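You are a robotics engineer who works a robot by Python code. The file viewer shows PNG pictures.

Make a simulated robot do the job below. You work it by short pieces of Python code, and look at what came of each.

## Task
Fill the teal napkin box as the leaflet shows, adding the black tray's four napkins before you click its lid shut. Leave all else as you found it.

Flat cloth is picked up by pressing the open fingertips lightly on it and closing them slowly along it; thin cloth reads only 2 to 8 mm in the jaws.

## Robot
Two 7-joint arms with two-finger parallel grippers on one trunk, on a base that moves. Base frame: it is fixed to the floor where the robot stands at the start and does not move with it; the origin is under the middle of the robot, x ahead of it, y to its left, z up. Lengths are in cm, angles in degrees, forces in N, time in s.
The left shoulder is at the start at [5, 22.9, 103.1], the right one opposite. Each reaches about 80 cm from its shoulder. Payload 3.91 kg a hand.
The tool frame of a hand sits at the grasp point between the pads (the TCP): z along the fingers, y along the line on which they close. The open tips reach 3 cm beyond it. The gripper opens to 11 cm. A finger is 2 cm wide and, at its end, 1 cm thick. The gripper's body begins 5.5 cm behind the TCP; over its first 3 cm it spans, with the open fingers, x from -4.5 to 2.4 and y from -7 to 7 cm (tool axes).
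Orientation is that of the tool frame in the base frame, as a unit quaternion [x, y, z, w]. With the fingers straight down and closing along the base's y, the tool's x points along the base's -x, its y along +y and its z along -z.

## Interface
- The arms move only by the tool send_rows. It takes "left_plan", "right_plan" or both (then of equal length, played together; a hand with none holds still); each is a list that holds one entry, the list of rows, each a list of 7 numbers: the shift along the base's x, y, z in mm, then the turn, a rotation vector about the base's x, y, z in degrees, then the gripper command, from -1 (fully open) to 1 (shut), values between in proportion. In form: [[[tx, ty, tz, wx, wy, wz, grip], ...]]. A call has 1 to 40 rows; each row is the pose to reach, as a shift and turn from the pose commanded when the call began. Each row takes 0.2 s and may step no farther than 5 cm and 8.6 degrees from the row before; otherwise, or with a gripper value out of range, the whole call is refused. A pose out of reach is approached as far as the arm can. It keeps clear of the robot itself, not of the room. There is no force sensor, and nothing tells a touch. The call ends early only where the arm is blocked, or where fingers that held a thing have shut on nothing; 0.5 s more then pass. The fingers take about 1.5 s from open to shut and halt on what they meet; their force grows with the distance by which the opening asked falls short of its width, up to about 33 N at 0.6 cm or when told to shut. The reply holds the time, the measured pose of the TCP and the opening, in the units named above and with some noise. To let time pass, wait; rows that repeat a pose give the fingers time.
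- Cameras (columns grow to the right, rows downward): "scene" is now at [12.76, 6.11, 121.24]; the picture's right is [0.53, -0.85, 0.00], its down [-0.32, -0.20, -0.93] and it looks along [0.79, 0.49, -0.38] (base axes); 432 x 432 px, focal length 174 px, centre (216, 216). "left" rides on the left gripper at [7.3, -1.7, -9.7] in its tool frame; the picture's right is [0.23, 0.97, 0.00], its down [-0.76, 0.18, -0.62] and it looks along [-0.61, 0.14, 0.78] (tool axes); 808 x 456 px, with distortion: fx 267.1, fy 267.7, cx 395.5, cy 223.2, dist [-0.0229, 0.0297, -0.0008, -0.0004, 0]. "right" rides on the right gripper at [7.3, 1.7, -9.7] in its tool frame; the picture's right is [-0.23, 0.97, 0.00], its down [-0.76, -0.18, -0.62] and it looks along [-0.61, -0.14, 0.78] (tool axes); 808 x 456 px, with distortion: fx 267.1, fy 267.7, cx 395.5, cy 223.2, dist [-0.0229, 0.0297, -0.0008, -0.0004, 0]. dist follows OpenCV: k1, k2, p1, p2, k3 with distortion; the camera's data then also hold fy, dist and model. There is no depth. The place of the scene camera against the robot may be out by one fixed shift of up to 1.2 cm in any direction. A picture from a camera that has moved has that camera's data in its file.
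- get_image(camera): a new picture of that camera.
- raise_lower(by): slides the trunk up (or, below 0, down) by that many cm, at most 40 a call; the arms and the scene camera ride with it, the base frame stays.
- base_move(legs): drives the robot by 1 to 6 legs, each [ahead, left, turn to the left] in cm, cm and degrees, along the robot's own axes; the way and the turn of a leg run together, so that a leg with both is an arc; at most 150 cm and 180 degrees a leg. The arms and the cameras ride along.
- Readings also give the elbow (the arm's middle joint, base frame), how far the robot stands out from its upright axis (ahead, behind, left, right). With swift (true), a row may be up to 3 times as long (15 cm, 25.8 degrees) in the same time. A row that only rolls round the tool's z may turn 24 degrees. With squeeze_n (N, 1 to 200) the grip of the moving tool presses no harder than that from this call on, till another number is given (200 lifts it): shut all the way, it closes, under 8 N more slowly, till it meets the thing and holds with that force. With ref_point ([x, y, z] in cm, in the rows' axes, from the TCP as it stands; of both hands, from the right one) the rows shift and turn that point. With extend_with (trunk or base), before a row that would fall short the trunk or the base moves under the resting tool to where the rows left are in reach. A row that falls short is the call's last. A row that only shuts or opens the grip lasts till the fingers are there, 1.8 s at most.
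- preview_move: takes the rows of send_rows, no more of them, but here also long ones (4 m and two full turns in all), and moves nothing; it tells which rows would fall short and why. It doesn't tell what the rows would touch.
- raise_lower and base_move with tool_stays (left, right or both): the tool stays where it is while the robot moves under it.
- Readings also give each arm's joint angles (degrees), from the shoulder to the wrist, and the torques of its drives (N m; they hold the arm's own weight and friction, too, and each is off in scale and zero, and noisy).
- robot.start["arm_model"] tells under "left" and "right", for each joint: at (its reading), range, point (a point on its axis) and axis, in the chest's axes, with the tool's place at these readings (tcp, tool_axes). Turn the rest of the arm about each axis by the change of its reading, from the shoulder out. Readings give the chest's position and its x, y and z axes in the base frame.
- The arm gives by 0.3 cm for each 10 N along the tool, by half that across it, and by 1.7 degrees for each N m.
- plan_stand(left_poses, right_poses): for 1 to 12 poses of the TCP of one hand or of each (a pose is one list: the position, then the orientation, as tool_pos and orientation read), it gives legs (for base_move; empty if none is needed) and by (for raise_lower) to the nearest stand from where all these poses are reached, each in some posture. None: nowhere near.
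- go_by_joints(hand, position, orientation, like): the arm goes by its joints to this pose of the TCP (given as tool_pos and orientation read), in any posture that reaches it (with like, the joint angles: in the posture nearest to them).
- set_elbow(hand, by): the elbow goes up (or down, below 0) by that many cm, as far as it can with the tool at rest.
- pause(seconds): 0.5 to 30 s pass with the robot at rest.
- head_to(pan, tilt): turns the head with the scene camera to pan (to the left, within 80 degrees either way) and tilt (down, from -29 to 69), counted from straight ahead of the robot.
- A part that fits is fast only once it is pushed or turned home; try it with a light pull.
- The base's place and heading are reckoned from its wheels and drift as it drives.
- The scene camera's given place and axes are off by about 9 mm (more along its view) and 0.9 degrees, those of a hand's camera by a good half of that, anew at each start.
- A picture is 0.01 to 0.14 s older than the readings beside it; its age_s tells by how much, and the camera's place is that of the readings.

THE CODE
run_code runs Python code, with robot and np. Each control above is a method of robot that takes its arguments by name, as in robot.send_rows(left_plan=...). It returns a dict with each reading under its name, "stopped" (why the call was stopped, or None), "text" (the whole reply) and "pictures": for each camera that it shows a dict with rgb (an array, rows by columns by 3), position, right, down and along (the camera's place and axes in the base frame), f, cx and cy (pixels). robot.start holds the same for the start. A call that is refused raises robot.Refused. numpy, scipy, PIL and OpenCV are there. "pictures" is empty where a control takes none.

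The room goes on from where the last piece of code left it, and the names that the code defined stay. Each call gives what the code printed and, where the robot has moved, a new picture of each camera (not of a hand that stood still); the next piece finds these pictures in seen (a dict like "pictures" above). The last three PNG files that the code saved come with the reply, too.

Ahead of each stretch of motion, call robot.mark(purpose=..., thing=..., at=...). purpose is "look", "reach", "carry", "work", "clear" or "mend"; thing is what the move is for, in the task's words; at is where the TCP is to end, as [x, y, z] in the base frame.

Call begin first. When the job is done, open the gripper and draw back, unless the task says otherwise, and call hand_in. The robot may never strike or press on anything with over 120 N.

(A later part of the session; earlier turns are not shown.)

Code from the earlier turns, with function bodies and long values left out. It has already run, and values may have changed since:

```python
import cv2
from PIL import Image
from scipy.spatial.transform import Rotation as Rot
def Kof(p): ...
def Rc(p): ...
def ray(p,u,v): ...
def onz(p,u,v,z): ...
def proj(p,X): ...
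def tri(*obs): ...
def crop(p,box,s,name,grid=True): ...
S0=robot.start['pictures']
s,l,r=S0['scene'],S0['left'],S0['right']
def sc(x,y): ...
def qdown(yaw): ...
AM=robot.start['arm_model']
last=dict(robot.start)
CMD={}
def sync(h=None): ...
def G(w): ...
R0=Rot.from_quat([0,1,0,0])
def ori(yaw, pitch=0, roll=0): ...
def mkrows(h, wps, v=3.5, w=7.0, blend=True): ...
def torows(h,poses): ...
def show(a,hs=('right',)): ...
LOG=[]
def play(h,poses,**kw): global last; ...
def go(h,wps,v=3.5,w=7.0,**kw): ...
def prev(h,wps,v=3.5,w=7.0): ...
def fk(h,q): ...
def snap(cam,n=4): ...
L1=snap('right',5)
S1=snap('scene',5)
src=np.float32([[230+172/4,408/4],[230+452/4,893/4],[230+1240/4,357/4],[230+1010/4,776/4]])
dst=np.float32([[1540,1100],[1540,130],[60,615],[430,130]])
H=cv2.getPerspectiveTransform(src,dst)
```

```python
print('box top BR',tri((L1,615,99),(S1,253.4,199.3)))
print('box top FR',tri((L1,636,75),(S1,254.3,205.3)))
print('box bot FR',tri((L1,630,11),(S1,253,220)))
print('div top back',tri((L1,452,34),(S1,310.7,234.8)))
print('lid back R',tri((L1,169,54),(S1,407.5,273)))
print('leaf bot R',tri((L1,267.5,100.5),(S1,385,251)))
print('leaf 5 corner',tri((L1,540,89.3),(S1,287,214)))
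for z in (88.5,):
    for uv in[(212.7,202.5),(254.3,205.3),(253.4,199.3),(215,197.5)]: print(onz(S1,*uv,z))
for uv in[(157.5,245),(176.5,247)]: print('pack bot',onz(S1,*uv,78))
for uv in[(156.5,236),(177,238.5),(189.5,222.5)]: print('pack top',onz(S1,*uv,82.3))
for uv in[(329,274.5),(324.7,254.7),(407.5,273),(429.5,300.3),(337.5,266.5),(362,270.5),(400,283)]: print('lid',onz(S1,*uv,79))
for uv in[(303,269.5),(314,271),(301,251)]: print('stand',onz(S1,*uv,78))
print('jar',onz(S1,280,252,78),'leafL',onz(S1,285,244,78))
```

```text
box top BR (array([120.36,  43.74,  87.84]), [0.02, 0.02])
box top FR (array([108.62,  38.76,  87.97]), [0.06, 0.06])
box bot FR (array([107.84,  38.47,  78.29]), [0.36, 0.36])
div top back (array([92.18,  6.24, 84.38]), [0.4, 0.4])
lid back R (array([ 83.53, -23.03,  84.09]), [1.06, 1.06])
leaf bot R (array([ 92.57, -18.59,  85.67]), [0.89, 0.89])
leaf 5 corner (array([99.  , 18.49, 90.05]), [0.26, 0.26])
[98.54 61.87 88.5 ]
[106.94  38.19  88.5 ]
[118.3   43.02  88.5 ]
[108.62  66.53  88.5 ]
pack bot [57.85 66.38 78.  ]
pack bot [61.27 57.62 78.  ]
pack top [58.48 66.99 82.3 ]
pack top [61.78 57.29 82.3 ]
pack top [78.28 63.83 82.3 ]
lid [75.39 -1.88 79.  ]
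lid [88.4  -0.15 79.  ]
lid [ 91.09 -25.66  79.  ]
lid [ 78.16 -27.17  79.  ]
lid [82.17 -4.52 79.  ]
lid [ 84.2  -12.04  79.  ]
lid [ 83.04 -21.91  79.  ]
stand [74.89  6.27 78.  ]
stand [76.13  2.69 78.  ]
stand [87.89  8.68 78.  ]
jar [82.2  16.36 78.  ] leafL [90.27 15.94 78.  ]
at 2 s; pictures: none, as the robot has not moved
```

```python
th=np.radians(10.8);U=np.array([np.cos(th),np.sin(th)]);W=np.array([-np.sin(th),np.cos(th)])
def ps(**kw):
    try:
        a=robot.plan_stand(**kw); lg=a.get('legs'); print(a['text'].replace('\n',' '), 'u,w', (np.array(lg[0][:2])@U,np.array(lg[0][:2])@W) if lg else None)
    except Exception as e: print('E',e)
for x in (100,112,116,120,124,128):
    print(x,end=' ');ps(right_poses=[[x,45,90]+qdown(21)])
for x in (85,90,95,100,105,110):
    print('both',x,end=' ');ps(right_poses=[[x+3,15,90]+qdown(11)],left_poses=[[x-3,45,90]+qdown(11)])
allp=[[82,5.6,86]+qdown(10),[111,45.8,86]+qdown(21),[111,45.8,98]+qdown(21),[83,-9,81]+qdown(97),[110,48,91]+qdown(-69),[112.2,42.8,101]+qdown(21)]
ps(right_poses=allp)
ps(right_poses=allp+[[68,65,81]+qdown(21),[107.4,55.3,82]+qdown(111)])
```

```text
100 legs: [[30.0, 45.0, 0.0], [0.0, 0.0, 60.0]] by: 0.0 u,w (np.float64(37.90077667821827), np.float64(38.58148684521925))
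112 legs: [[37.5, 22.5, 0.0], [0.0, 0.0, 90.0]] by: 0.0 u,w (np.float64(41.05185148050463), np.float64(15.074663844430823))
116 legs: None by: None u,w None
120 legs: None by: None u,w None
124 legs: None by: None u,w None
128 legs: None by: None u,w None
both 85 legs: [[37.5, 22.5, 0.0]] by: 0.0 u,w (np.float64(41.05185148050463), np.float64(15.074663844430823))
both 90 legs: [[45.0, 15.0, 0.0]] by: 0.0 u,w (np.float64(47.01364600157686), np.float64(6.3021496045727226))
both 95 legs: [[45.0, 15.0, 0.0], [0.0, 0.0, 15.0]] by: 0.0 u,w (np.float64(47.01364600157686), np.float64(6.3021496045727226))
both 100 legs: [[45.0, 22.5, 0.0], [0.0, 0.0, 15.0]] by: 0.0 u,w (np.float64(48.4190058609698), np.float64(13.669303985037889))
both 105 legs: None by: None u,w None
both 110 legs: None by: None u,w None
legs: [[37.5, 22.5, 0.0], [0.0, 0.0, 90.0]] by: 10.0 u,w (np.float64(41.05185148050463), np.float64(15.074663844430823))
legs: [[37.5, 22.5, 0.0], [0.0, 0.0, 90.0]] by: 10.0 u,w (np.float64(41.05185148050463), np.float64(15.074663844430823))
at 2 s; pictures: scene
```

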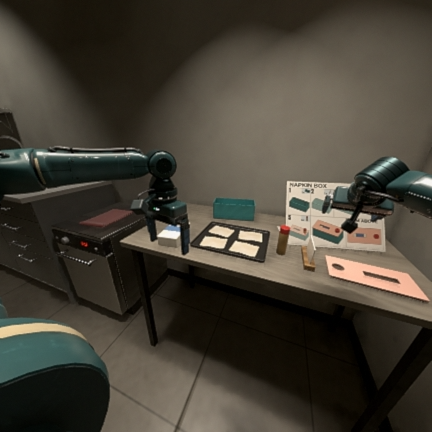

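```python
RG=np.array(AM['right']['range'])
print(fk('right',[0]*7))
def axes0(h):
    m=AM[h];R=np.eye(3);out=[]
    for i in range(7):
        ax=np.array(m['axis'][i]);ax/=np.linalg.norm(ax);out.append(R@ax)
        R=R@Rot.from_rotvec(ax*np.radians(-m['at'][i])).as_matrix()
    return np.array(out)
print(axes0('right'))
```

```text
(array([  5.  , -22.91, -80.01]), array([[-1., -0., -0.],
       [-0.,  1.,  0.],
       [ 0.,  0., -1.]]), array([[  5.  , -16.46,   0.  ],
       [  5.  , -22.9 ,   0.  ],
       [  5.  , -22.9 ,  -9.3 ],
       [  7.  , -22.91, -31.  ],
       [  5.  , -22.9 , -40.6 ],
       [  5.  , -22.91, -61.01],
       [  5.  , -22.91, -66.51]]))
[[ 0. -1.  0.]
 [-1.  0. -0.]
 [ 0. -0. -1.]
 [ 0. -1.  0.]
 [ 0. -0. -1.]
 [-0. -1.  0.]
 [-0.  0. -1.]]
at 2 s; pictures: none, as the robot has not moved
```

```python
import warnings; warnings.filterwarnings('ignore')
PS=np.radians(np.arange(-30,150,5.))
def iks(base,sz,pos,R,psi=PS):
    Rb=Rot.from_euler('z',base[2],degrees=True)
    p=Rb.inv().apply(np.array(pos,float)-[base[0],base[1],sz]);Rt=Rb.inv()*R
    wv=p-19*Rt.apply([0,0,1])-[5,-22.9,0];d=np.linalg.norm(wv)
    a,b=np.hypot(2,31),np.hypot(2,30)
    if d>60.6 or d<15: return d,None,None
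    bend=np.arccos((d*d-a*a-b*b)/(2*a*b));q4=bend+np.arctan2(2,31)+np.arctan2(2,30)
    e0=np.array([2,0,-31.]);w0=e0+Rot.from_euler('y',-q4).apply([-2,0,-30.])
    n0=w0/np.linalg.norm(w0);m0=e0-n0*(e0@n0);m0/=np.linalg.norm(m0);B0=np.c_[n0,m0,np.cross(n0,m0)]
    n=wv/d;dn=np.array([0,0,-1.]);dn=dn-n*(dn@n);dn/=np.linalg.norm(dn);rt=np.cross(dn,n)
    m=np.cos(psi)[:,None]*dn+np.sin(psi)[:,None]*rt
    B=np.stack([np.tile(n,(len(psi),1)),m,np.cross(n,m)],2)
    R3=Rot.from_matrix(B@B0.T)
    e=-R3.as_euler('YXZ',degrees=True)
    wr=-((R3*Rot.from_euler('y',-q4)).inv()*Rt*R0.inv()).as_euler('ZYZ',degrees=True)
    wrap=lambda x:(x+180)%360-180
    wr=np.c_[wrap(wr[:,0]+180),-wr[:,1],wrap(wr[:,2]+180)]
    q=np.c_[e,np.full(len(psi),np.degrees(q4)),wr]
    el=Rb.apply(R3.apply(e0)+[5,-22.9,0])+[base[0],base[1],sz]
    return d,q,el
def marg(q): return np.minimum(q-RG[:,0],RG[:,1]-q).min(1)
d,q,el=iks((0,0,0),103.3,[71,-3,105.5],ori(3,52));i=np.argmin(abs(el[:,2]-111.2));print(q[i],el[i])
T=dict(divP=([82,5.6,85],ori(190)),divU=([82,5.6,98],ori(190)),divB=([111,45.8,85],ori(201)),divA=([111,45.8,98],ori(201)),
 pakP=([68,65.3,82],ori(201)),pakB=([107.4,55.3,82.5],ori(291)),pakA=([107.4,55.3,96],ori(291)),
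 n1=([75,30,80],ori(200)),n2=([72,44,80],ori(200)),n3=([85,35,80],ori(200)),
 lidP=([79,-14,81],ori(97)),lidP2=([79,-14,81],ori(277)),lidB=([112.3,54,90],ori(291)),lidB2=([104.7,51,90],ori(111)),jarP=([82,16.4,89],ori(200)),jarU=([82,16.4,102],ori(200)),jarB=([112.2,42.8,90],ori(201)))
res=[]
for hd in (40,50,60,70,80,90):
  for w_ in (10,15,20,25,30):
    for sz in (103,108,113,118,123):
      xy=44*U+w_*W;ms={}
      for k,(p,R) in T.items():
        d,q,el=iks((*xy,hd),sz,p,R)
        if q is None: ms[k]=-99;continue
        m=marg(q);m[el[:,2]<97]=-99;ms[k]=m.max()
      res.append((min(ms.values()),hd,w_,sz,min(ms,key=ms.get),np.mean(list(ms.values()))))
res.sort(reverse=True)
for x in res[:25]: print(x)
```

```text
[ 105.1     6.47  -89.73   53.6  -117.33   64.21 -129.23] [ 34.95 -24.41 111.39]
(np.float64(2.1902235603800406), 60, 30, 123, 'jarU', np.float64(27.560012901940432))
(np.float64(1.6356721917831578), 90, 20, 123, 'jarU', np.float64(20.48420863213826))
(np.float64(1.1872628470520397), 70, 25, 123, 'jarU', np.float64(27.872674756574362))
(np.float64(1.0566458188739603), 90, 25, 123, 'jarU', np.float64(16.76632492012294))
(np.float64(0.9975902993939201), 60, 25, 123, 'jarU', np.float64(25.935551071908954))
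(np.float64(0.6916867798942405), 80, 25, 123, 'jarU', np.float64(23.99836409349528))
(np.float64(0.4281865074989639), 80, 20, 123, 'jarU', np.float64(25.8452209458026))
(np.float64(0.3971034194254628), 70, 30, 123, 'jarU', np.float64(27.60137206742773))
(np.float64(-0.04618076771494373), 80, 30, 123, 'jarU', np.float64(21.138838234520808))
(np.float64(-1.003198314211005), 60, 25, 118, 'jarU', np.float64(23.162641830839384))
(np.float64(-1.2041658095284333), 90, 15, 123, 'jarU', np.float64(21.970272336460454))
(np.float64(-2.2922908685165027), 60, 30, 118, 'jarU', np.float64(23.279325302449905))
(np.float64(-2.878752302798233), 70, 20, 118, 'jarU', np.float64(22.574879247829045))
(np.float64(-3.1148511266396497), 70, 20, 123, 'jarU', np.float64(26.119803177629404))
(np.float64(-3.435869839779201), 70, 25, 118, 'jarU', np.float64(22.524261058982205))
(np.float64(-3.531444915029141), 90, 15, 118, 'jarU', np.float64(16.75210376236126))
(np.float64(-3.7139641708499624), 90, 20, 118, 'jarU', np.float64(14.450848290173003))
(np.float64(-3.7491117167805044), 80, 20, 118, 'jarU', np.float64(20.029329126198657))
(np.float64(-3.8035782399351774), 50, 30, 113, 'jarU', np.float64(18.85717828997477))
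(np.float64(-3.8908225659612583), 60, 20, 113, 'divU', np.float64(17.858419311070705))
(np.float64(-4.243062162428927), 90, 25, 118, 'jarU', np.float64(12.053102857218637))
(np.float64(-4.263801720889617), 80, 25, 118, 'jarU', np.float64(18.368371592834546))
(np.float64(-4.285485030384862), 70, 30, 118, 'jarU', np.float64(21.48518714431535))
(np.float64(-4.522628941062365), 80, 30, 118, 'jarU', np.float64(15.375444162265236))
(np.float64(-5.565462563400899), 80, 15, 118, 'jarU', np.float64(20.596014289838205))
at 2 s; pictures: none, as the robot has not moved
```

```python
def detail(base,sz,T):
    for k,(p,R) in T.items():
        d,q,el=iks(base,sz,p,R)
        if q is None: print('  ',k,'far',round(d,1));continue
        m=marg(q);m[el[:,2]<97]=-99;i=m.argmax();ok=np.degrees(PS[m>2])
        print('  ',k,'d %.1f m %.0f'%(d,m[i]),'psi',(int(ok.min()),int(ok.max())) if len(ok) else None,q[i].round(0),el[i].round(0))
for hd,w_,sz in((60,30,120),(55,35,118)):
    xy=44*U+w_*W;print(hd,w_,sz,xy);detail((*xy,hd),sz,T)
```

```text
60 30 120 [37.6  37.71]
   divP d 37.0 m 14 psi (50, 75) [ -52.    5.   79.  113. -128.   99.  -11.] [ 52.   8. 101.]
   divU d 33.5 m 2 psi None [ -61.   12.   95.  121. -110.  113.   -2.] [ 54.   4. 106.]
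   divB d 55.6 m 47 psi (-29, 135) [  74.   69. -100.   56.  -81.   66.   25.] [ 91.  27. 116.]
   divA d 53.4 m 33 psi (40, 115) [ 100.   75. -110.   66.  -83.   82.   29.] [ 90.  24. 121.]
   pakP d 40.4 m 39 psi (50, 135) [  69.   36. -100.  105. -113.   74.  113.] [ 86.  43. 110.]
   pakB d 56.6 m 49 psi (-29, 140) [ 70.  56. -95.  52. -85.  66. -56.] [ 90.  34. 113.]
   pakA d 53.7 m 35 psi (-29, 125) [  97.   63. -112.   64.  -80.   77.  -51.] [ 91.  31. 121.]
   n1 d 25.9 m 7 psi (45, 85) [ -46.    2.   33.  137. -155.   97.   20.] [51. 11. 97.]
   n2 d 27.7 m 10 psi (50, 119) [ -24.   40.  -11.  134. -150.   97.   74.] [73. 14. 97.]
   n3 d 33.0 m 22 psi (55, 135) [ -37.   35.   25.  122. -138.   93.   40.] [69. 10. 99.]
   lidP d 52.5 m 21 psi (29, 75) [ -45.   15.  102.   69. -139.   94.   40.] [ 58.   7. 100.]
   lidP2 d 52.5 m 21 psi (29, 75) [ -45.   15.  102.   69. -139.   94. -140.] [ 58.   7. 100.]
   lidB d 58.4 m 40 psi (-29, 135) [  81.   56. -100.   42.  -80.   74.  -66.] [ 91.  35. 117.]
   lidB2 d 50.4 m 39 psi (-29, 119) [  87.   71. -106.   76.  -86.   71.  133.] [ 91.  26. 119.]
   jarP d 28.9 m 10 psi (50, 70) [ -53.   10.   70.  131. -125.  105.    3.] [ 54.   6. 101.]
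   jarU d 26.3 m -0 psi None [-66.  22.  93. 137. -97. 114.  17.] [ 59.   2. 109.]
   jarB d 54.8 m 43 psi (-29, 125) [ 79.  75. -98.  60. -83.  72.  23.] [ 90.  24. 118.]
55 35 118 [36.66 42.62]
   divP d 39.3 m 13 psi (55, 70) [ -53.   14.   80.  108. -125.  100.  -14.] [ 52.   9. 100.]
   divU d 36.7 m 1 psi None [ -63.   21.   96.  114. -108.  114.   -6.] [ 54.   6. 105.]
   divB d 55.9 m 45 psi (-29, 130) [ 74.  67. -95.  55. -84.  70.  21.] [ 89.  28. 114.]
   divA d 54.1 m 31 psi (40, 115) [ 104.   72. -112.   63.  -82.   84.   24.] [ 88.  26. 120.]
   pakP d 37.3 m 32 psi (59, 135) [  65.   39.  -94.  112. -116.   80.  111.] [ 86.  42. 107.]
   pakB d 56.2 m 47 psi (-29, 135) [ 74.  56. -98.  54. -85.  68. -58.] [ 89.  34. 113.]
   pakA d 53.8 m 33 psi (40, 125) [ 101.   61. -114.   64.  -79.   79.  -55.] [ 89.  32. 120.]
   n1 d 25.6 m 6 psi (59, 80) [ -52.   14.   36.  138. -144.   94.   23.] [52. 10. 98.]
   n2 d 25.6 m 6 psi (59, 115) [ -28.   47.   -8.  138. -144.   94.   72.] [72. 14. 98.]
   n3 d 32.8 m 21 psi (59, 145) [ -40.   40.   29.  123. -132.   92.   37.] [67. 11. 99.]
   lidP d 54.9 m 20 psi (-25, 75) [ -45.   26.  104.   60. -142.   95.   36.] [60.  9. 99.]
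   lidP2 d 54.9 m 20 psi (25, 75) [ -45.   26.  104.   60. -142.   95. -144.] [60.  9. 99.]
   lidB d 58.4 m 39 psi (-29, 135) [  85.   54. -103.   42.  -79.   76.  -69.] [ 89.  36. 116.]
   lidB2 d 50.4 m 39 psi (35, 119) [ 83.  71. -98.  77. -89.  76. 129.] [ 89.  27. 116.]
   jarP d 30.9 m 8 psi (55, 70) [ -58.   18.   72.  127. -118.  103.    2.] [ 54.   7. 102.]
   jarU d 29.4 m -2 psi None [-68.  28.  96. 130. -95. 115.  11.] [ 58.   4. 108.]
   jarB d 55.4 m 40 psi (-29, 125) [  86.   72. -104.   57.  -81.   75.   18.] [ 88.  26. 117.]
at 2 s; pictures: none, as the robot has not moved
```

```python
def probe(x,y,hd):
    Rb=Rot.from_euler('z',hd,degrees=True);out={}
    for h,sg in(('left',1),('right',-1)):
        L=[]
        for az in(-15,45,110):
            az*=sg;p=Rb.apply([5+57.5*np.cos(np.radians(az)),22.9*sg+57.5*np.sin(np.radians(az)),0])+[x,y,100]
            L.append([*map(float,p),*qdown(hd+az+180)])
        out[h+'_poses']=L
    print((x,y,hd),round(np.array([x,y])@U,1),end=' -> ');ps(**out)
import time
t0=time.time()
for hd in(45,60):
    for x,y in((37.5,37.5),(37.5,45),(45,15),(45,22.5),(45,30)): probe(x,y,hd)
print(time.time()-t0)
```

```text
(37.5, 37.5, 45) 43.9 -> legs: None by: None u,w None
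(37.5, 45, 45) 45.3 -> legs: None by: None u,w None
(45, 15, 45) 47.0 -> legs: None by: None u,w None
(45, 22.5, 45) 48.4 -> legs: None by: None u,w None
(45, 30, 45) 49.8 -> legs: None by: None u,w None
(37.5, 37.5, 60) 43.9 -> legs: None by: None u,w None
(37.5, 45, 60) 45.3 -> legs: None by: None u,w None
(45, 15, 60) 47.0 -> legs: None by: None u,w None
(45, 22.5, 60) 48.4 -> legs: None by: None u,w None
(45, 30, 60) 49.8 -> legs: None by: None u,w None
2.668320417404175
at 2 s; pictures: scene
```

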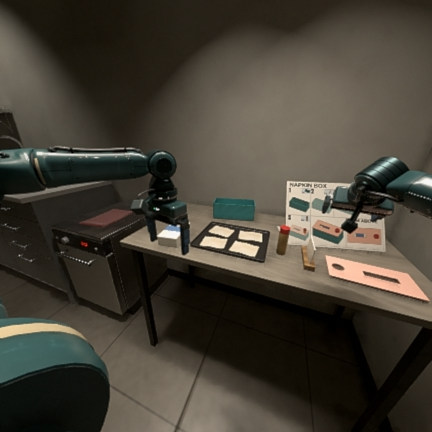

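```python
def probe(x,y,hd,r=55,azs=(0,50,100),z=90):
    Rb=Rot.from_euler('z',hd,degrees=True);out={}
    for h,sg in(('left',1),('right',-1)):
        L=[]
        for az in azs:
            az*=sg;p=Rb.apply([5+r*np.cos(np.radians(az)),22.9*sg+r*np.sin(np.radians(az)),0])+[x,y,z]
            L.append([*map(float,p),*qdown(hd+az+180)])
        out[h+'_poses']=L
    print((x,y,hd,r),round(np.array([x,y])@U,1),end=' -> ');ps(**out)
for r_ in(57,56,55,54,52): probe(22.5,15,45,r_)
for hd in(30,45,60):
    for x,y in((37.5,22.5),(37.5,37.5),(37.5,45),(45,15),(45,22.5),(45,30)): probe(x,y,hd,54)
```

```text
(22.5, 15, 45, 57) 24.9 -> legs: None by: None u,w None
(22.5, 15, 45, 56) 24.9 -> legs: None by: None u,w None
(22.5, 15, 45, 55) 24.9 -> legs: None by: None u,w None
(22.5, 15, 45, 54) 24.9 -> legs: None by: None u,w None
(22.5, 15, 45, 52) 24.9 -> legs: [[22.5, 22.5, 0.0], [0.0, 0.0, 30.0]] by: 0.0 u,w (np.float64(26.3175427195743), np.float64(17.885383563216692))
(37.5, 22.5, 30, 54) 41.1 -> legs: [[37.5, 22.5, 0.0], [0.0, 0.0, 30.0]] by: 10.0 u,w (np.float64(41.05185148050463), np.float64(15.074663844430823))
(37.5, 37.5, 30, 54) 43.9 -> legs: [[37.5, 37.5, 0.0], [0.0, 0.0, 30.0]] by: 10.0 u,w (np.float64(43.8625711992905), np.float64(29.808972605361152))
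(37.5, 45, 30, 54) 45.3 -> legs: None by: None u,w None
(45, 15, 30, 54) 47.0 -> legs: None by: None u,w None
(45, 22.5, 30, 54) 48.4 -> legs: None by: None u,w None
(45, 30, 30, 54) 49.8 -> legs: None by: None u,w None
(37.5, 22.5, 45, 54) 41.1 -> legs: None by: None u,w None
(37.5, 37.5, 45, 54) 43.9 -> legs: None by: None u,w None
(37.5, 45, 45, 54) 45.3 -> legs: None by: None u,w None
(45, 15, 45, 54) 47.0 -> legs: None by: None u,w None
(45, 22.5, 45, 54) 48.4 -> legs: None by: None u,w None
(45, 30, 45, 54) 49.8 -> legs: None by: None u,w None
(37.5, 22.5, 60, 54) 41.1 -> legs: [[37.5, 22.5, 0.0], [0.0, 0.0, 60.0]] by: 10.0 u,w (np.float64(41.05185148050463), np.float64(15.074663844430823))
(37.5, 37.5, 60, 54) 43.9 -> legs: None by: None u,w None
(37.5, 45, 60, 54) 45.3 -> legs: None by: None u,w None
(45, 15, 60, 54) 47.0 -> legs: None by: None u,w None
(45, 22.5, 60, 54) 48.4 -> legs: None by: None u,w None
(45, 30, 60, 54) 49.8 -> legs: None by: None u,w None
at 2 s; pictures: scene
```

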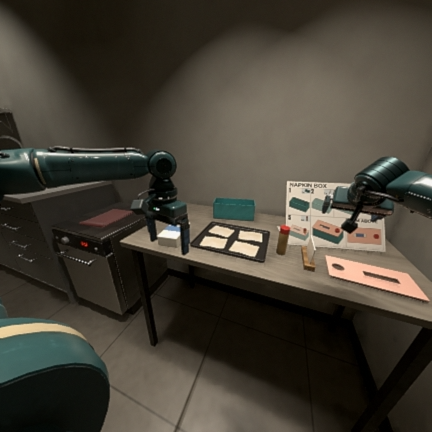

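```python
def leg(x,y,hd):
    x0,y0,h0=last['robot x, y, heading'];t=np.radians(hd-h0)
    d=Rot.from_euler('z',-h0,degrees=True).apply([x-x0,y-y0,0])[:2]
    M=np.eye(2) if abs(t)<1e-4 else np.array([[np.sin(t),np.cos(t)-1],[1-np.cos(t),np.sin(t)]])/t
    return [*map(float,np.linalg.solve(M,d)),float(hd-h0)]
robot.mark(purpose="reach",thing="divider",at=[82,5.6,87])
a=robot.base_move(legs=[leg(23,13,22)],tool_stays='right');last.update(a);print(a['text'])
a=robot.raise_lower(by=14,tool_stays='right');last.update(a);print(a['stopped'])
a=robot.head_to(pan=-50,tilt=38);last.update(a);print(a['text'])
```

```text
time: 8.2
left_tool_pos: [45.0, 61.72, 99.37]
left_orientation: [-0.189, 0.982, 0.0, 0.0]
left_grip_width: 11.0
left_joint angles: [-19.1, 118.3, 29.4, 105.2, 117.7, -90.1, 27.1]
left_joint torques: [7.1, 8.68, 5.08, -2.81, 0.0, -0.08, -0.06]
left_elbow: [14.58, 62.8, 117.23]
right_tool_pos: [70.22, -3.73, 105.39]
right_orientation: [-0.023, 0.898, 0.011, 0.439]
right_grip_width: 10.97
right_joint angles: [117.5, 79.5, -81.4, 140.5, -110.6, 97.1, -107.0]
right_joint torques: [5.2, -4.24, 4.94, -1.85, -0.83, -0.01, 0.11]
right_elbow: [52.8, -32.44, 107.05]
trunk travel left (down, up): [-25.2, 25.1]
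robot x, y, heading: [22.37, 12.52, 21.9]
stands out: [43.8, 29.5, 56.9, 59.1]
chest position: [22.37, 12.4, 103.18]
chest axes: [[0.9297, 0.3682, 0.0001], [-0.3682, 0.9297, 0.0], [-0.0001, 0.0, 1.0]]
head pan, tilt: [31.9, 22.2]
None
time: 11.4
left_tool_pos: [45.09, 61.9, 101.84]
left_orientation: [-0.189, 0.982, 0.0, 0.0]
left_grip_width: 11.0
left_joint angles: [-19.1, 118.3, 29.4, 105.1, 117.7, -90.1, 27.1]
left_joint torques: [7.12, 8.31, 5.48, -3.08, -0.04, -0.05, -0.05]
left_elbow: [15.2, 62.76, 119.77]
right_tool_pos: [70.24, -3.6, 105.45]
right_orientation: [-0.023, 0.898, 0.011, 0.439]
right_grip_width: 10.97
right_joint angles: [114.6, 81.5, -84.0, 143.3, -114.8, 94.5, -105.1]
right_joint torques: [4.92, -4.21, 4.94, -1.44, -0.79, -0.03, 0.07]
right_elbow: [52.09, -32.98, 108.82]
trunk travel left (down, up): [-27.8, 22.5]
robot x, y, heading: [22.37, 12.53, 21.9]
stands out: [43.8, 29.5, 56.9, 59.3]
chest position: [22.52, 12.46, 105.58]
chest axes: [[0.9297, 0.3682, 0.0], [-0.3682, 0.9297, 0.0], [0.0, 0.0, 1.0]]
head pan, tilt: [-49.9, 38.1]
at 11 s; pictures: scene, right, left
```

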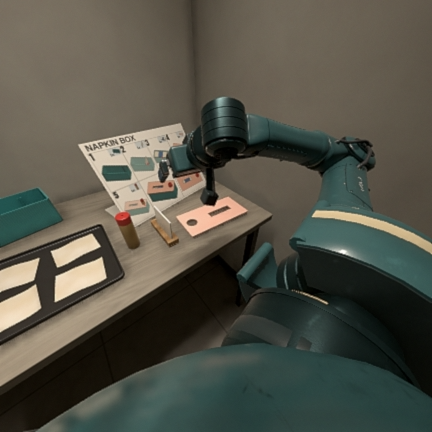

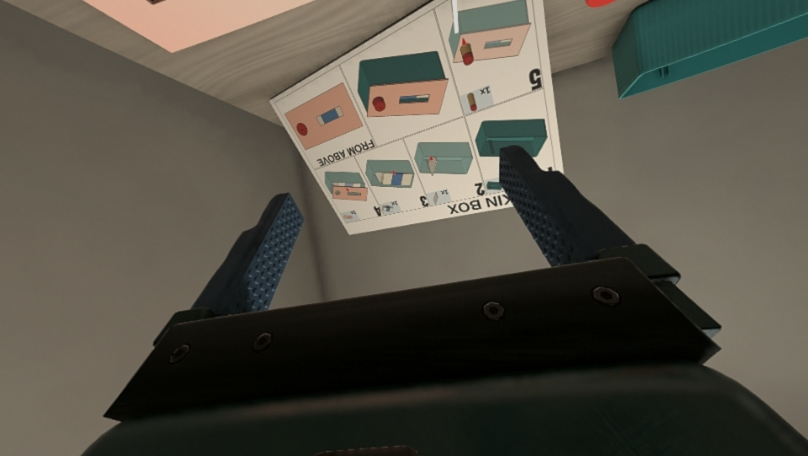

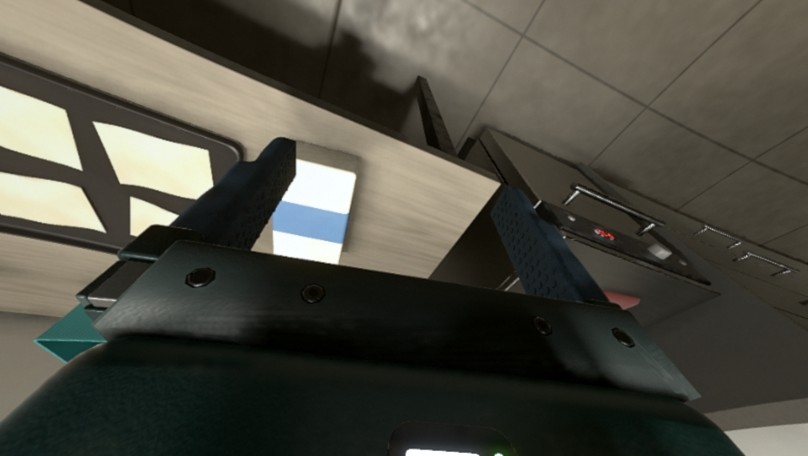

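```python
sync()
S2=snap('scene',5);R2=snap('right',3);LL2=snap('left',3)
crop(S2,(100,180,260,270),10,'a.png');crop(S1,(295,225,335,280),16,'b.png')
for uv in[(215,3),(270,85),(355,228)]:
    X=onz(S0['right'],*uv,0);print('wall',X,X[:2]@W)
```

```text
wall [ 26.9  -54.83   0.  ] -58.901387571103356
wall [ 51.23 -50.21   0.  ] -58.92155426461106
wall [124.   -41.32   0.  ] -63.81854741594392
at 11 s; pictures: a.png, b.png
```

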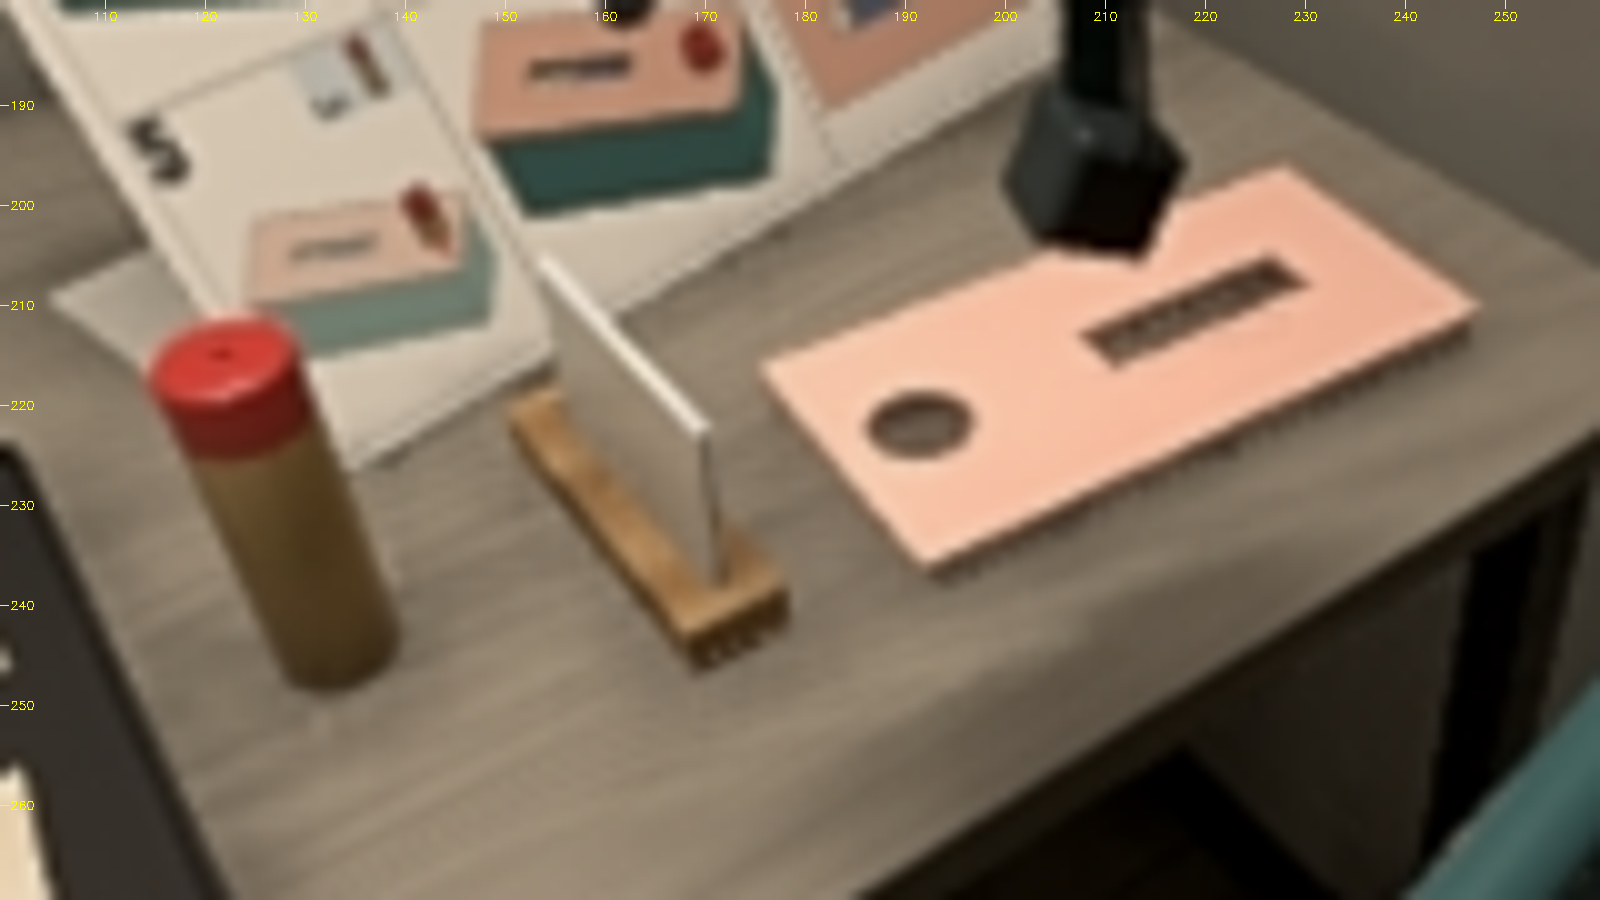

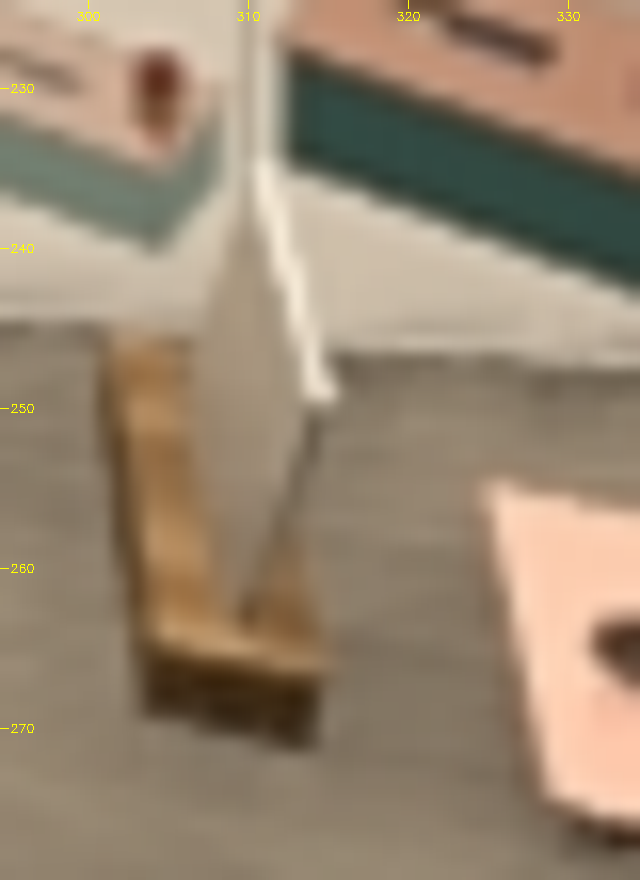

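```python
print('top back',tri((S2,154,205.3),(S1,310.8,234.6)),tri((S2,154,205.3),(R2,456,33)))
print('top front',tri((S2,169.8,222.8),(S1,314.6,249.4)))
print('bot front',tri((S2,171.5,238.3),(S1,309.8,263.5)))
print('stand corner',tri((S2,169.3,246.7),(S1,303.4,269.3)),tri((S2,178.4,242),(S1,314.2,271.2)))
print('jar top',tri((S2,121.7,215),(S1,284.8,226.5)))
print('lid',tri((S2,175.3,216.3),(S1,324.6,254.6)),tri((S2,192,236.5),(S1,328.8,274.5)),tri((S2,228,196),(S1,407.5,273)),tri((S2,228,196),(R2,173,52)),tri((S2,247.5,210.3),(S1,429.5,300.3)))
for z in(85,86): print(onz(S2,154,205.3,z),onz(S2,169.8,222.8,z),onz(R2,456,33,z))
print('leaf',tri((S2,78,144),(S1,286.5,180.5)),tri((S2,78,144),(R2,566,200)))
print(CMD['right'][1].as_quat())
detail((22.4,12.5,22),105.6,dict(a=([78,5,98],ori(192,-20)),b=([82,5.6,87],ori(192,-20))))
```

```text
top back (array([80.82,  5.4 , 90.69]), [1.16, 1.16]) (array([84.53,  4.09, 88.79]), [0.19, 0.19])
top front (array([71.79,  3.36, 89.83]), [1.09, 1.09])
bot front (array([72.69,  3.69, 83.34]), [1.06, 1.06])
stand corner (array([72.66,  5.03, 80.26]), [1.22, 1.22]) (array([72.79,  1.86, 80.76]), [1.05, 1.05])
jar top (array([77.14, 14.21, 92.99]), [1.21, 1.21])
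lid (array([82.33, -0.58, 83.16]), [1.18, 1.18]) (array([71.25, -2.22, 82.44]), [1.1, 1.1]) (array([ 84.54, -23.53,  83.41]), [1.0, 1.0]) (array([ 80.13, -21.15,  87.45]), [0.07, 0.07]) (array([ 74.15, -25.62,  82.39]), [0.92, 0.92])
[90.86  3.55 85.  ] [78.54  1.35 85.  ] [90.07  5.51 85.  ]
[89.29  3.68 86.  ] [77.31  1.55 86.  ] [88.51  5.12 86.  ]
leaf (array([ 86.85,  17.85, 108.59]), [1.2, 1.2]) (array([ 97.85,  18.4 , 106.62]), [0.07, 0.07])
[-0.02  0.9   0.01  0.44]
   a d 38.9 m 35 psi (59, 119) [ 122.   57. -111.  108.  -89.   80.   60.] [ 60. -24. 115.]
   b d 41.5 m 41 psi (70, 125) [  96.   56.  -99.  102. -105.   74.   58.] [ 62. -23. 107.]
at 11 s; pictures: none, as the robot has not moved
```

```python
def tl(az,tilt,yaw):
    # fingers down with heading yaw, then leaned by tilt toward azimuth az
    ax=np.array([np.sin(np.radians(az)),-np.cos(np.radians(az)),0])
    return Rot.from_rotvec(ax*np.radians(tilt))*ori(yaw)
wp=[([75,0,102.5],tl(7,36,-83),G(9)),([80,2.8,99],tl(11,20,-169),G(6))]
a=prev('right',wp,w=8)
if 'every row' in a['text']:
    go('right',wp,w=8);D1=snap('right');crop(D1,(250,0,600,300),4,'a.png')
```

```text
every row is in reach
t 16.3 stopped None
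right [79.96, 2.62, 98.89] [0.981, 0.091, 0.172, -0.016] w 6.13 err [-0.04 -0.18 -0.11] [-0.02  0.11 -0.4 ]
  q [98.1, 59.3, -80.1, 104.1, -98.3, 93.9, 54.4] tau [9.98, -2.18, 6.74, 0.19, -0.47, -0.09, 0.07] elbow [61.06, -24.69, 108.48] chest [22.35, 12.49, 105.75]
at 16 s; pictures: scene, right, a.png
```

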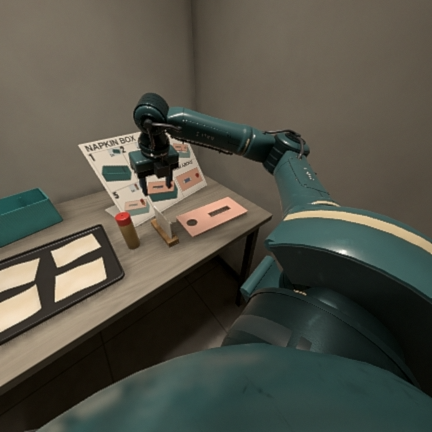

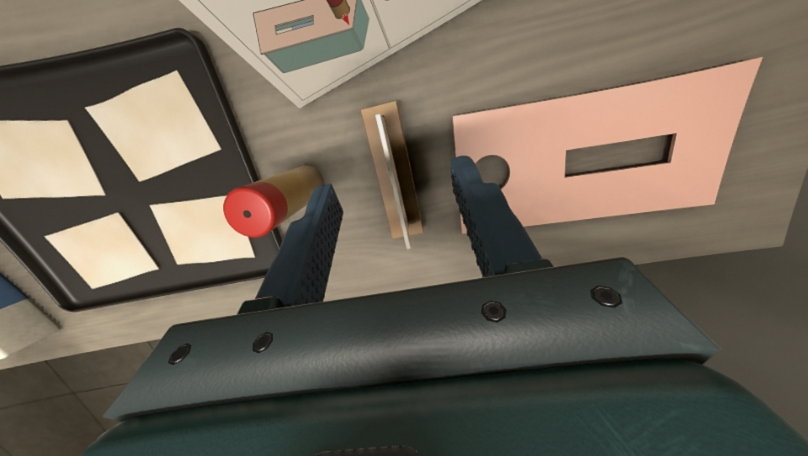

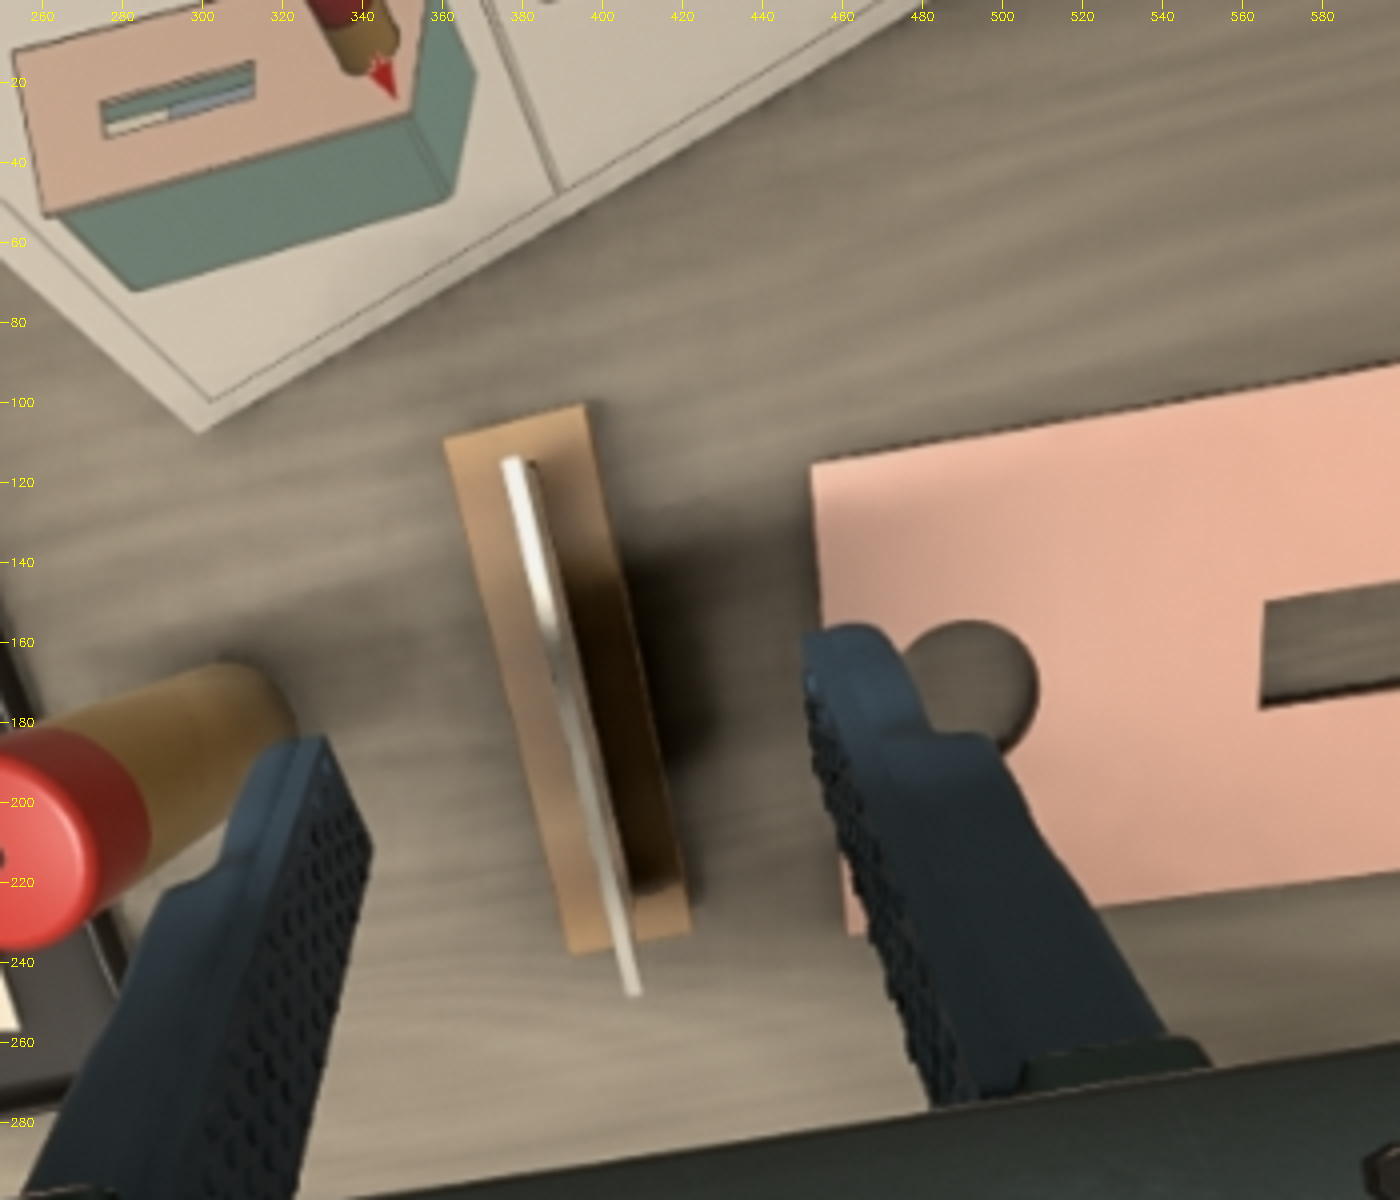

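```python
crop(R2,(410,0,550,80),10,'a.png');crop(D1,(240,0,410,130),9,'b.png');crop(D1,(280,140,520,290),7,'c.png')
a=robot.get_image(camera='right');print(a.keys());print({k:(v.tolist() if hasattr(v,'tolist') else v) for k,v in a['pictures']['right'].items() if k!='rgb'})
```

```text
dict_keys(['stopped', 'text', 'taken', 'pictures'])
{'position': [83.88, 1.69, 110.5], 'right': [-0.0272, -0.9965, -0.0789], 'down': [-0.9449, -0.0002, 0.3275], 'along': [-0.3264, 0.0834, -0.9416], 'f': 267.1, 'cx': 395.5, 'cy': 223.2, 'fy': 267.7, 'dist': [-0.0229, 0.0297, -0.0008, -0.0004, 0.0], 'model': 'radial', 'age_s': 0.094}
at 16 s; pictures: a.png, b.png, c.png
```

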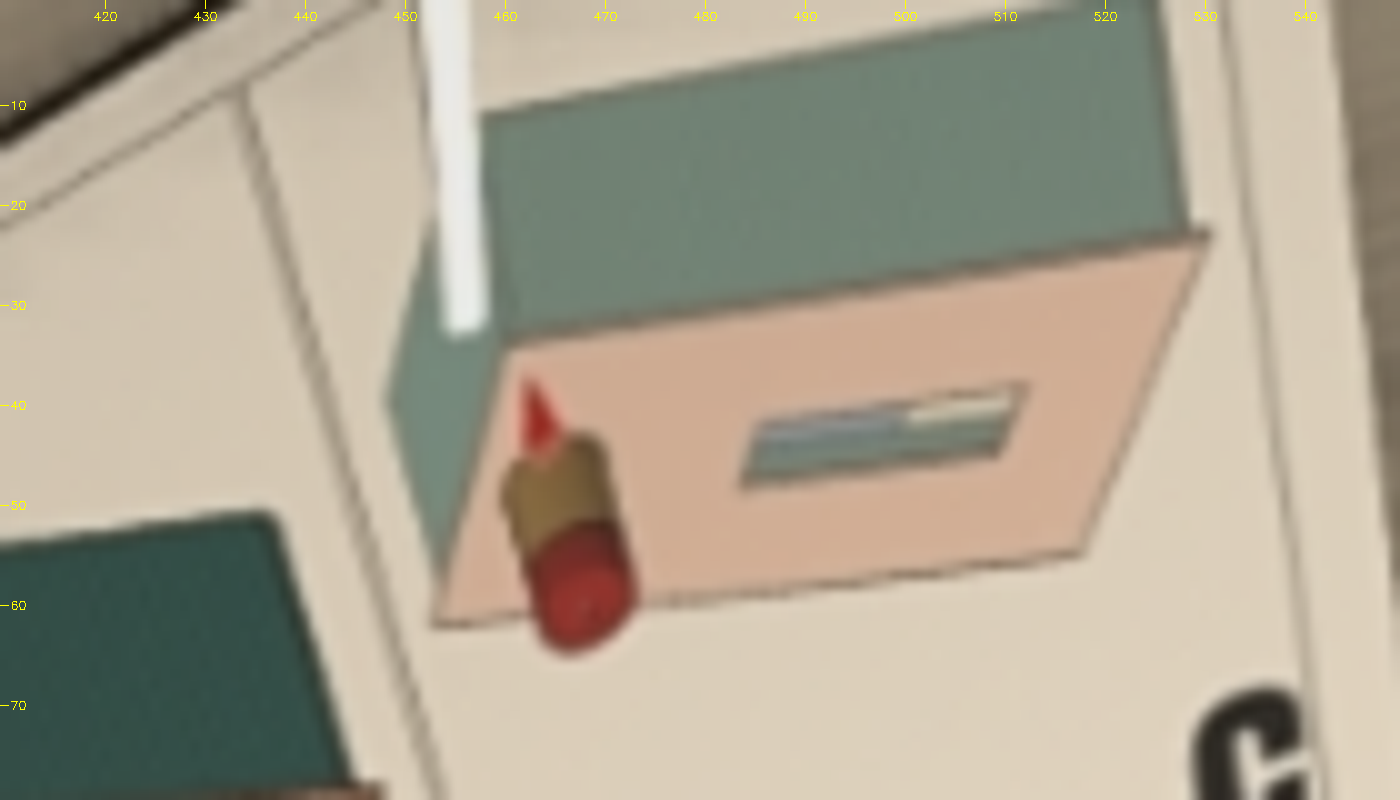

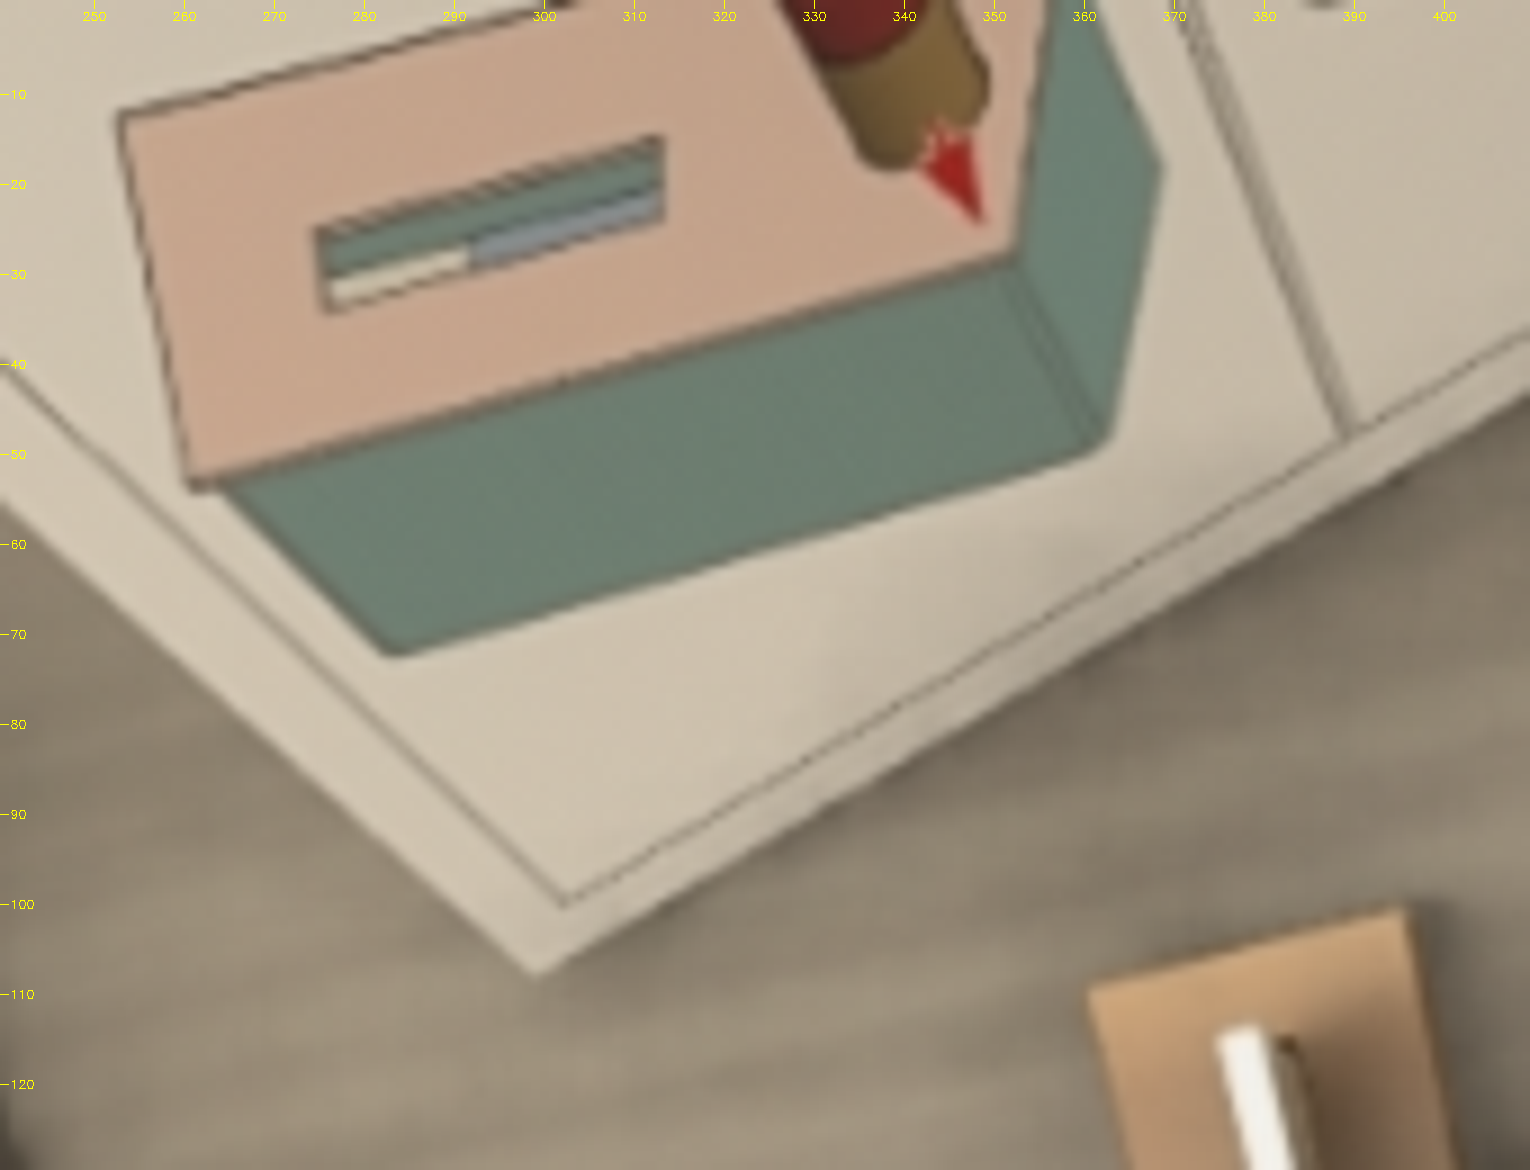

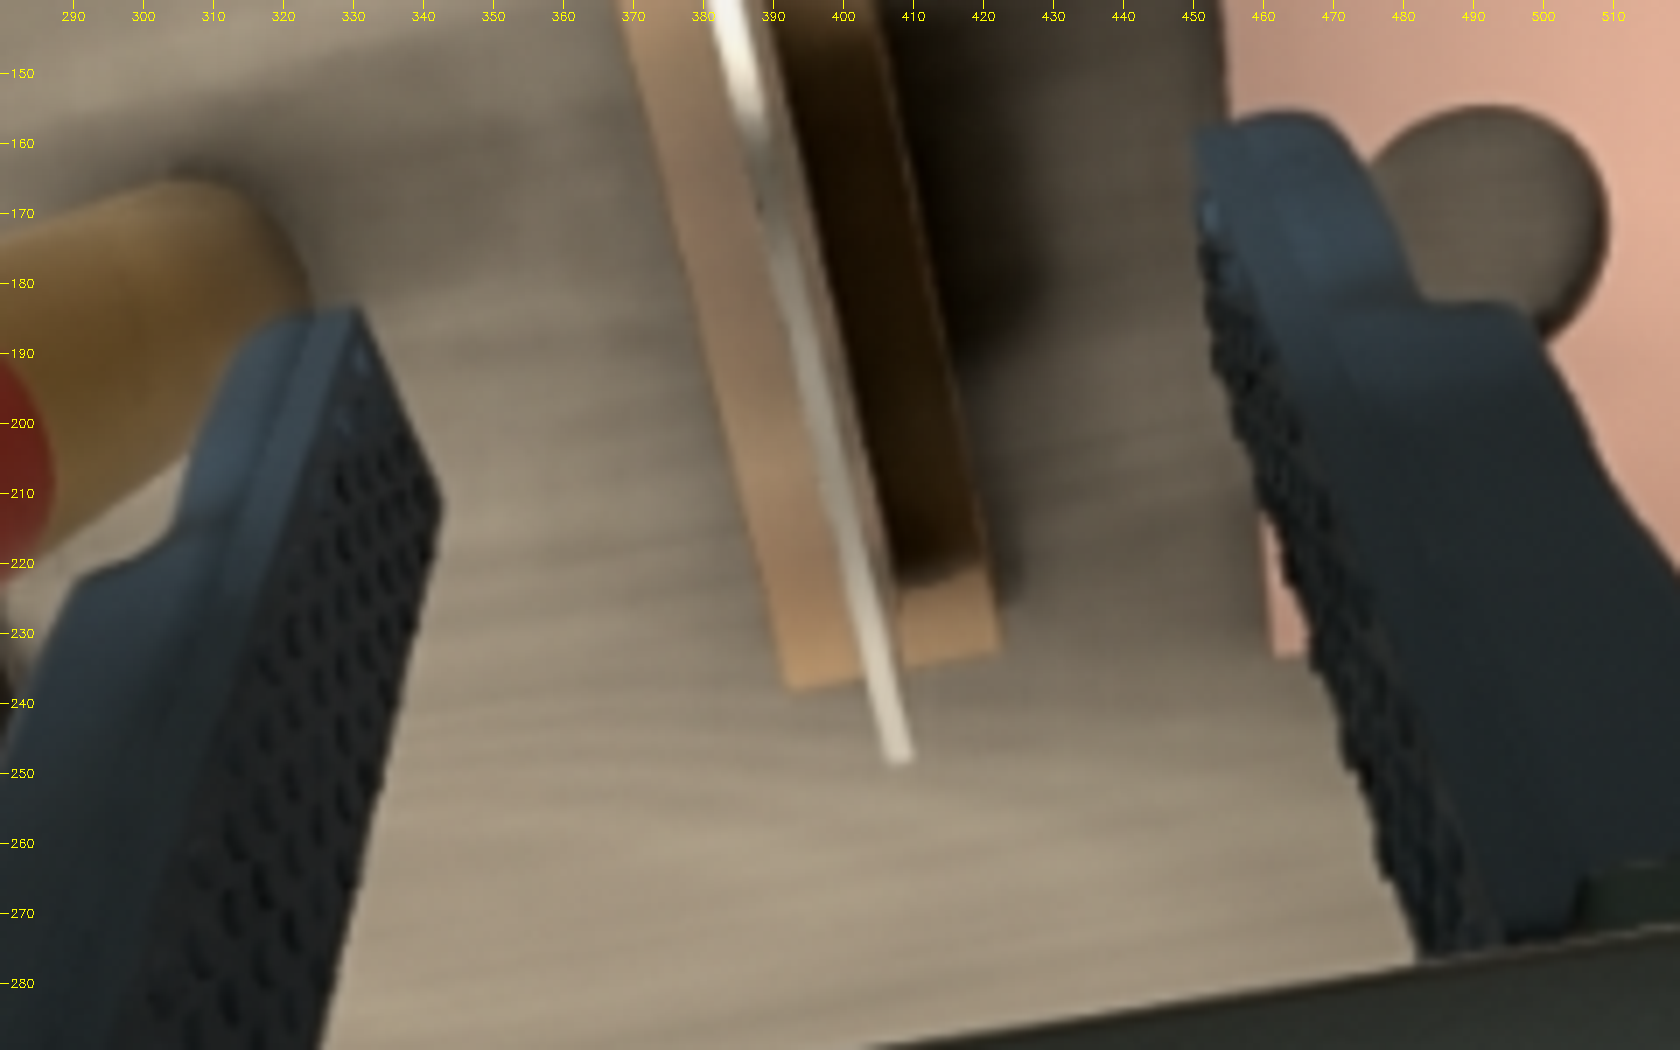

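```python
crop(R2,(70,0,340,240),6,'a.png');crop(D1,(540,40,790,220),6,'b.png');crop(R2,(480,130,620,280),7,'c.png')
```

```text
at 16 s; pictures: a.png, b.png, c.png
```

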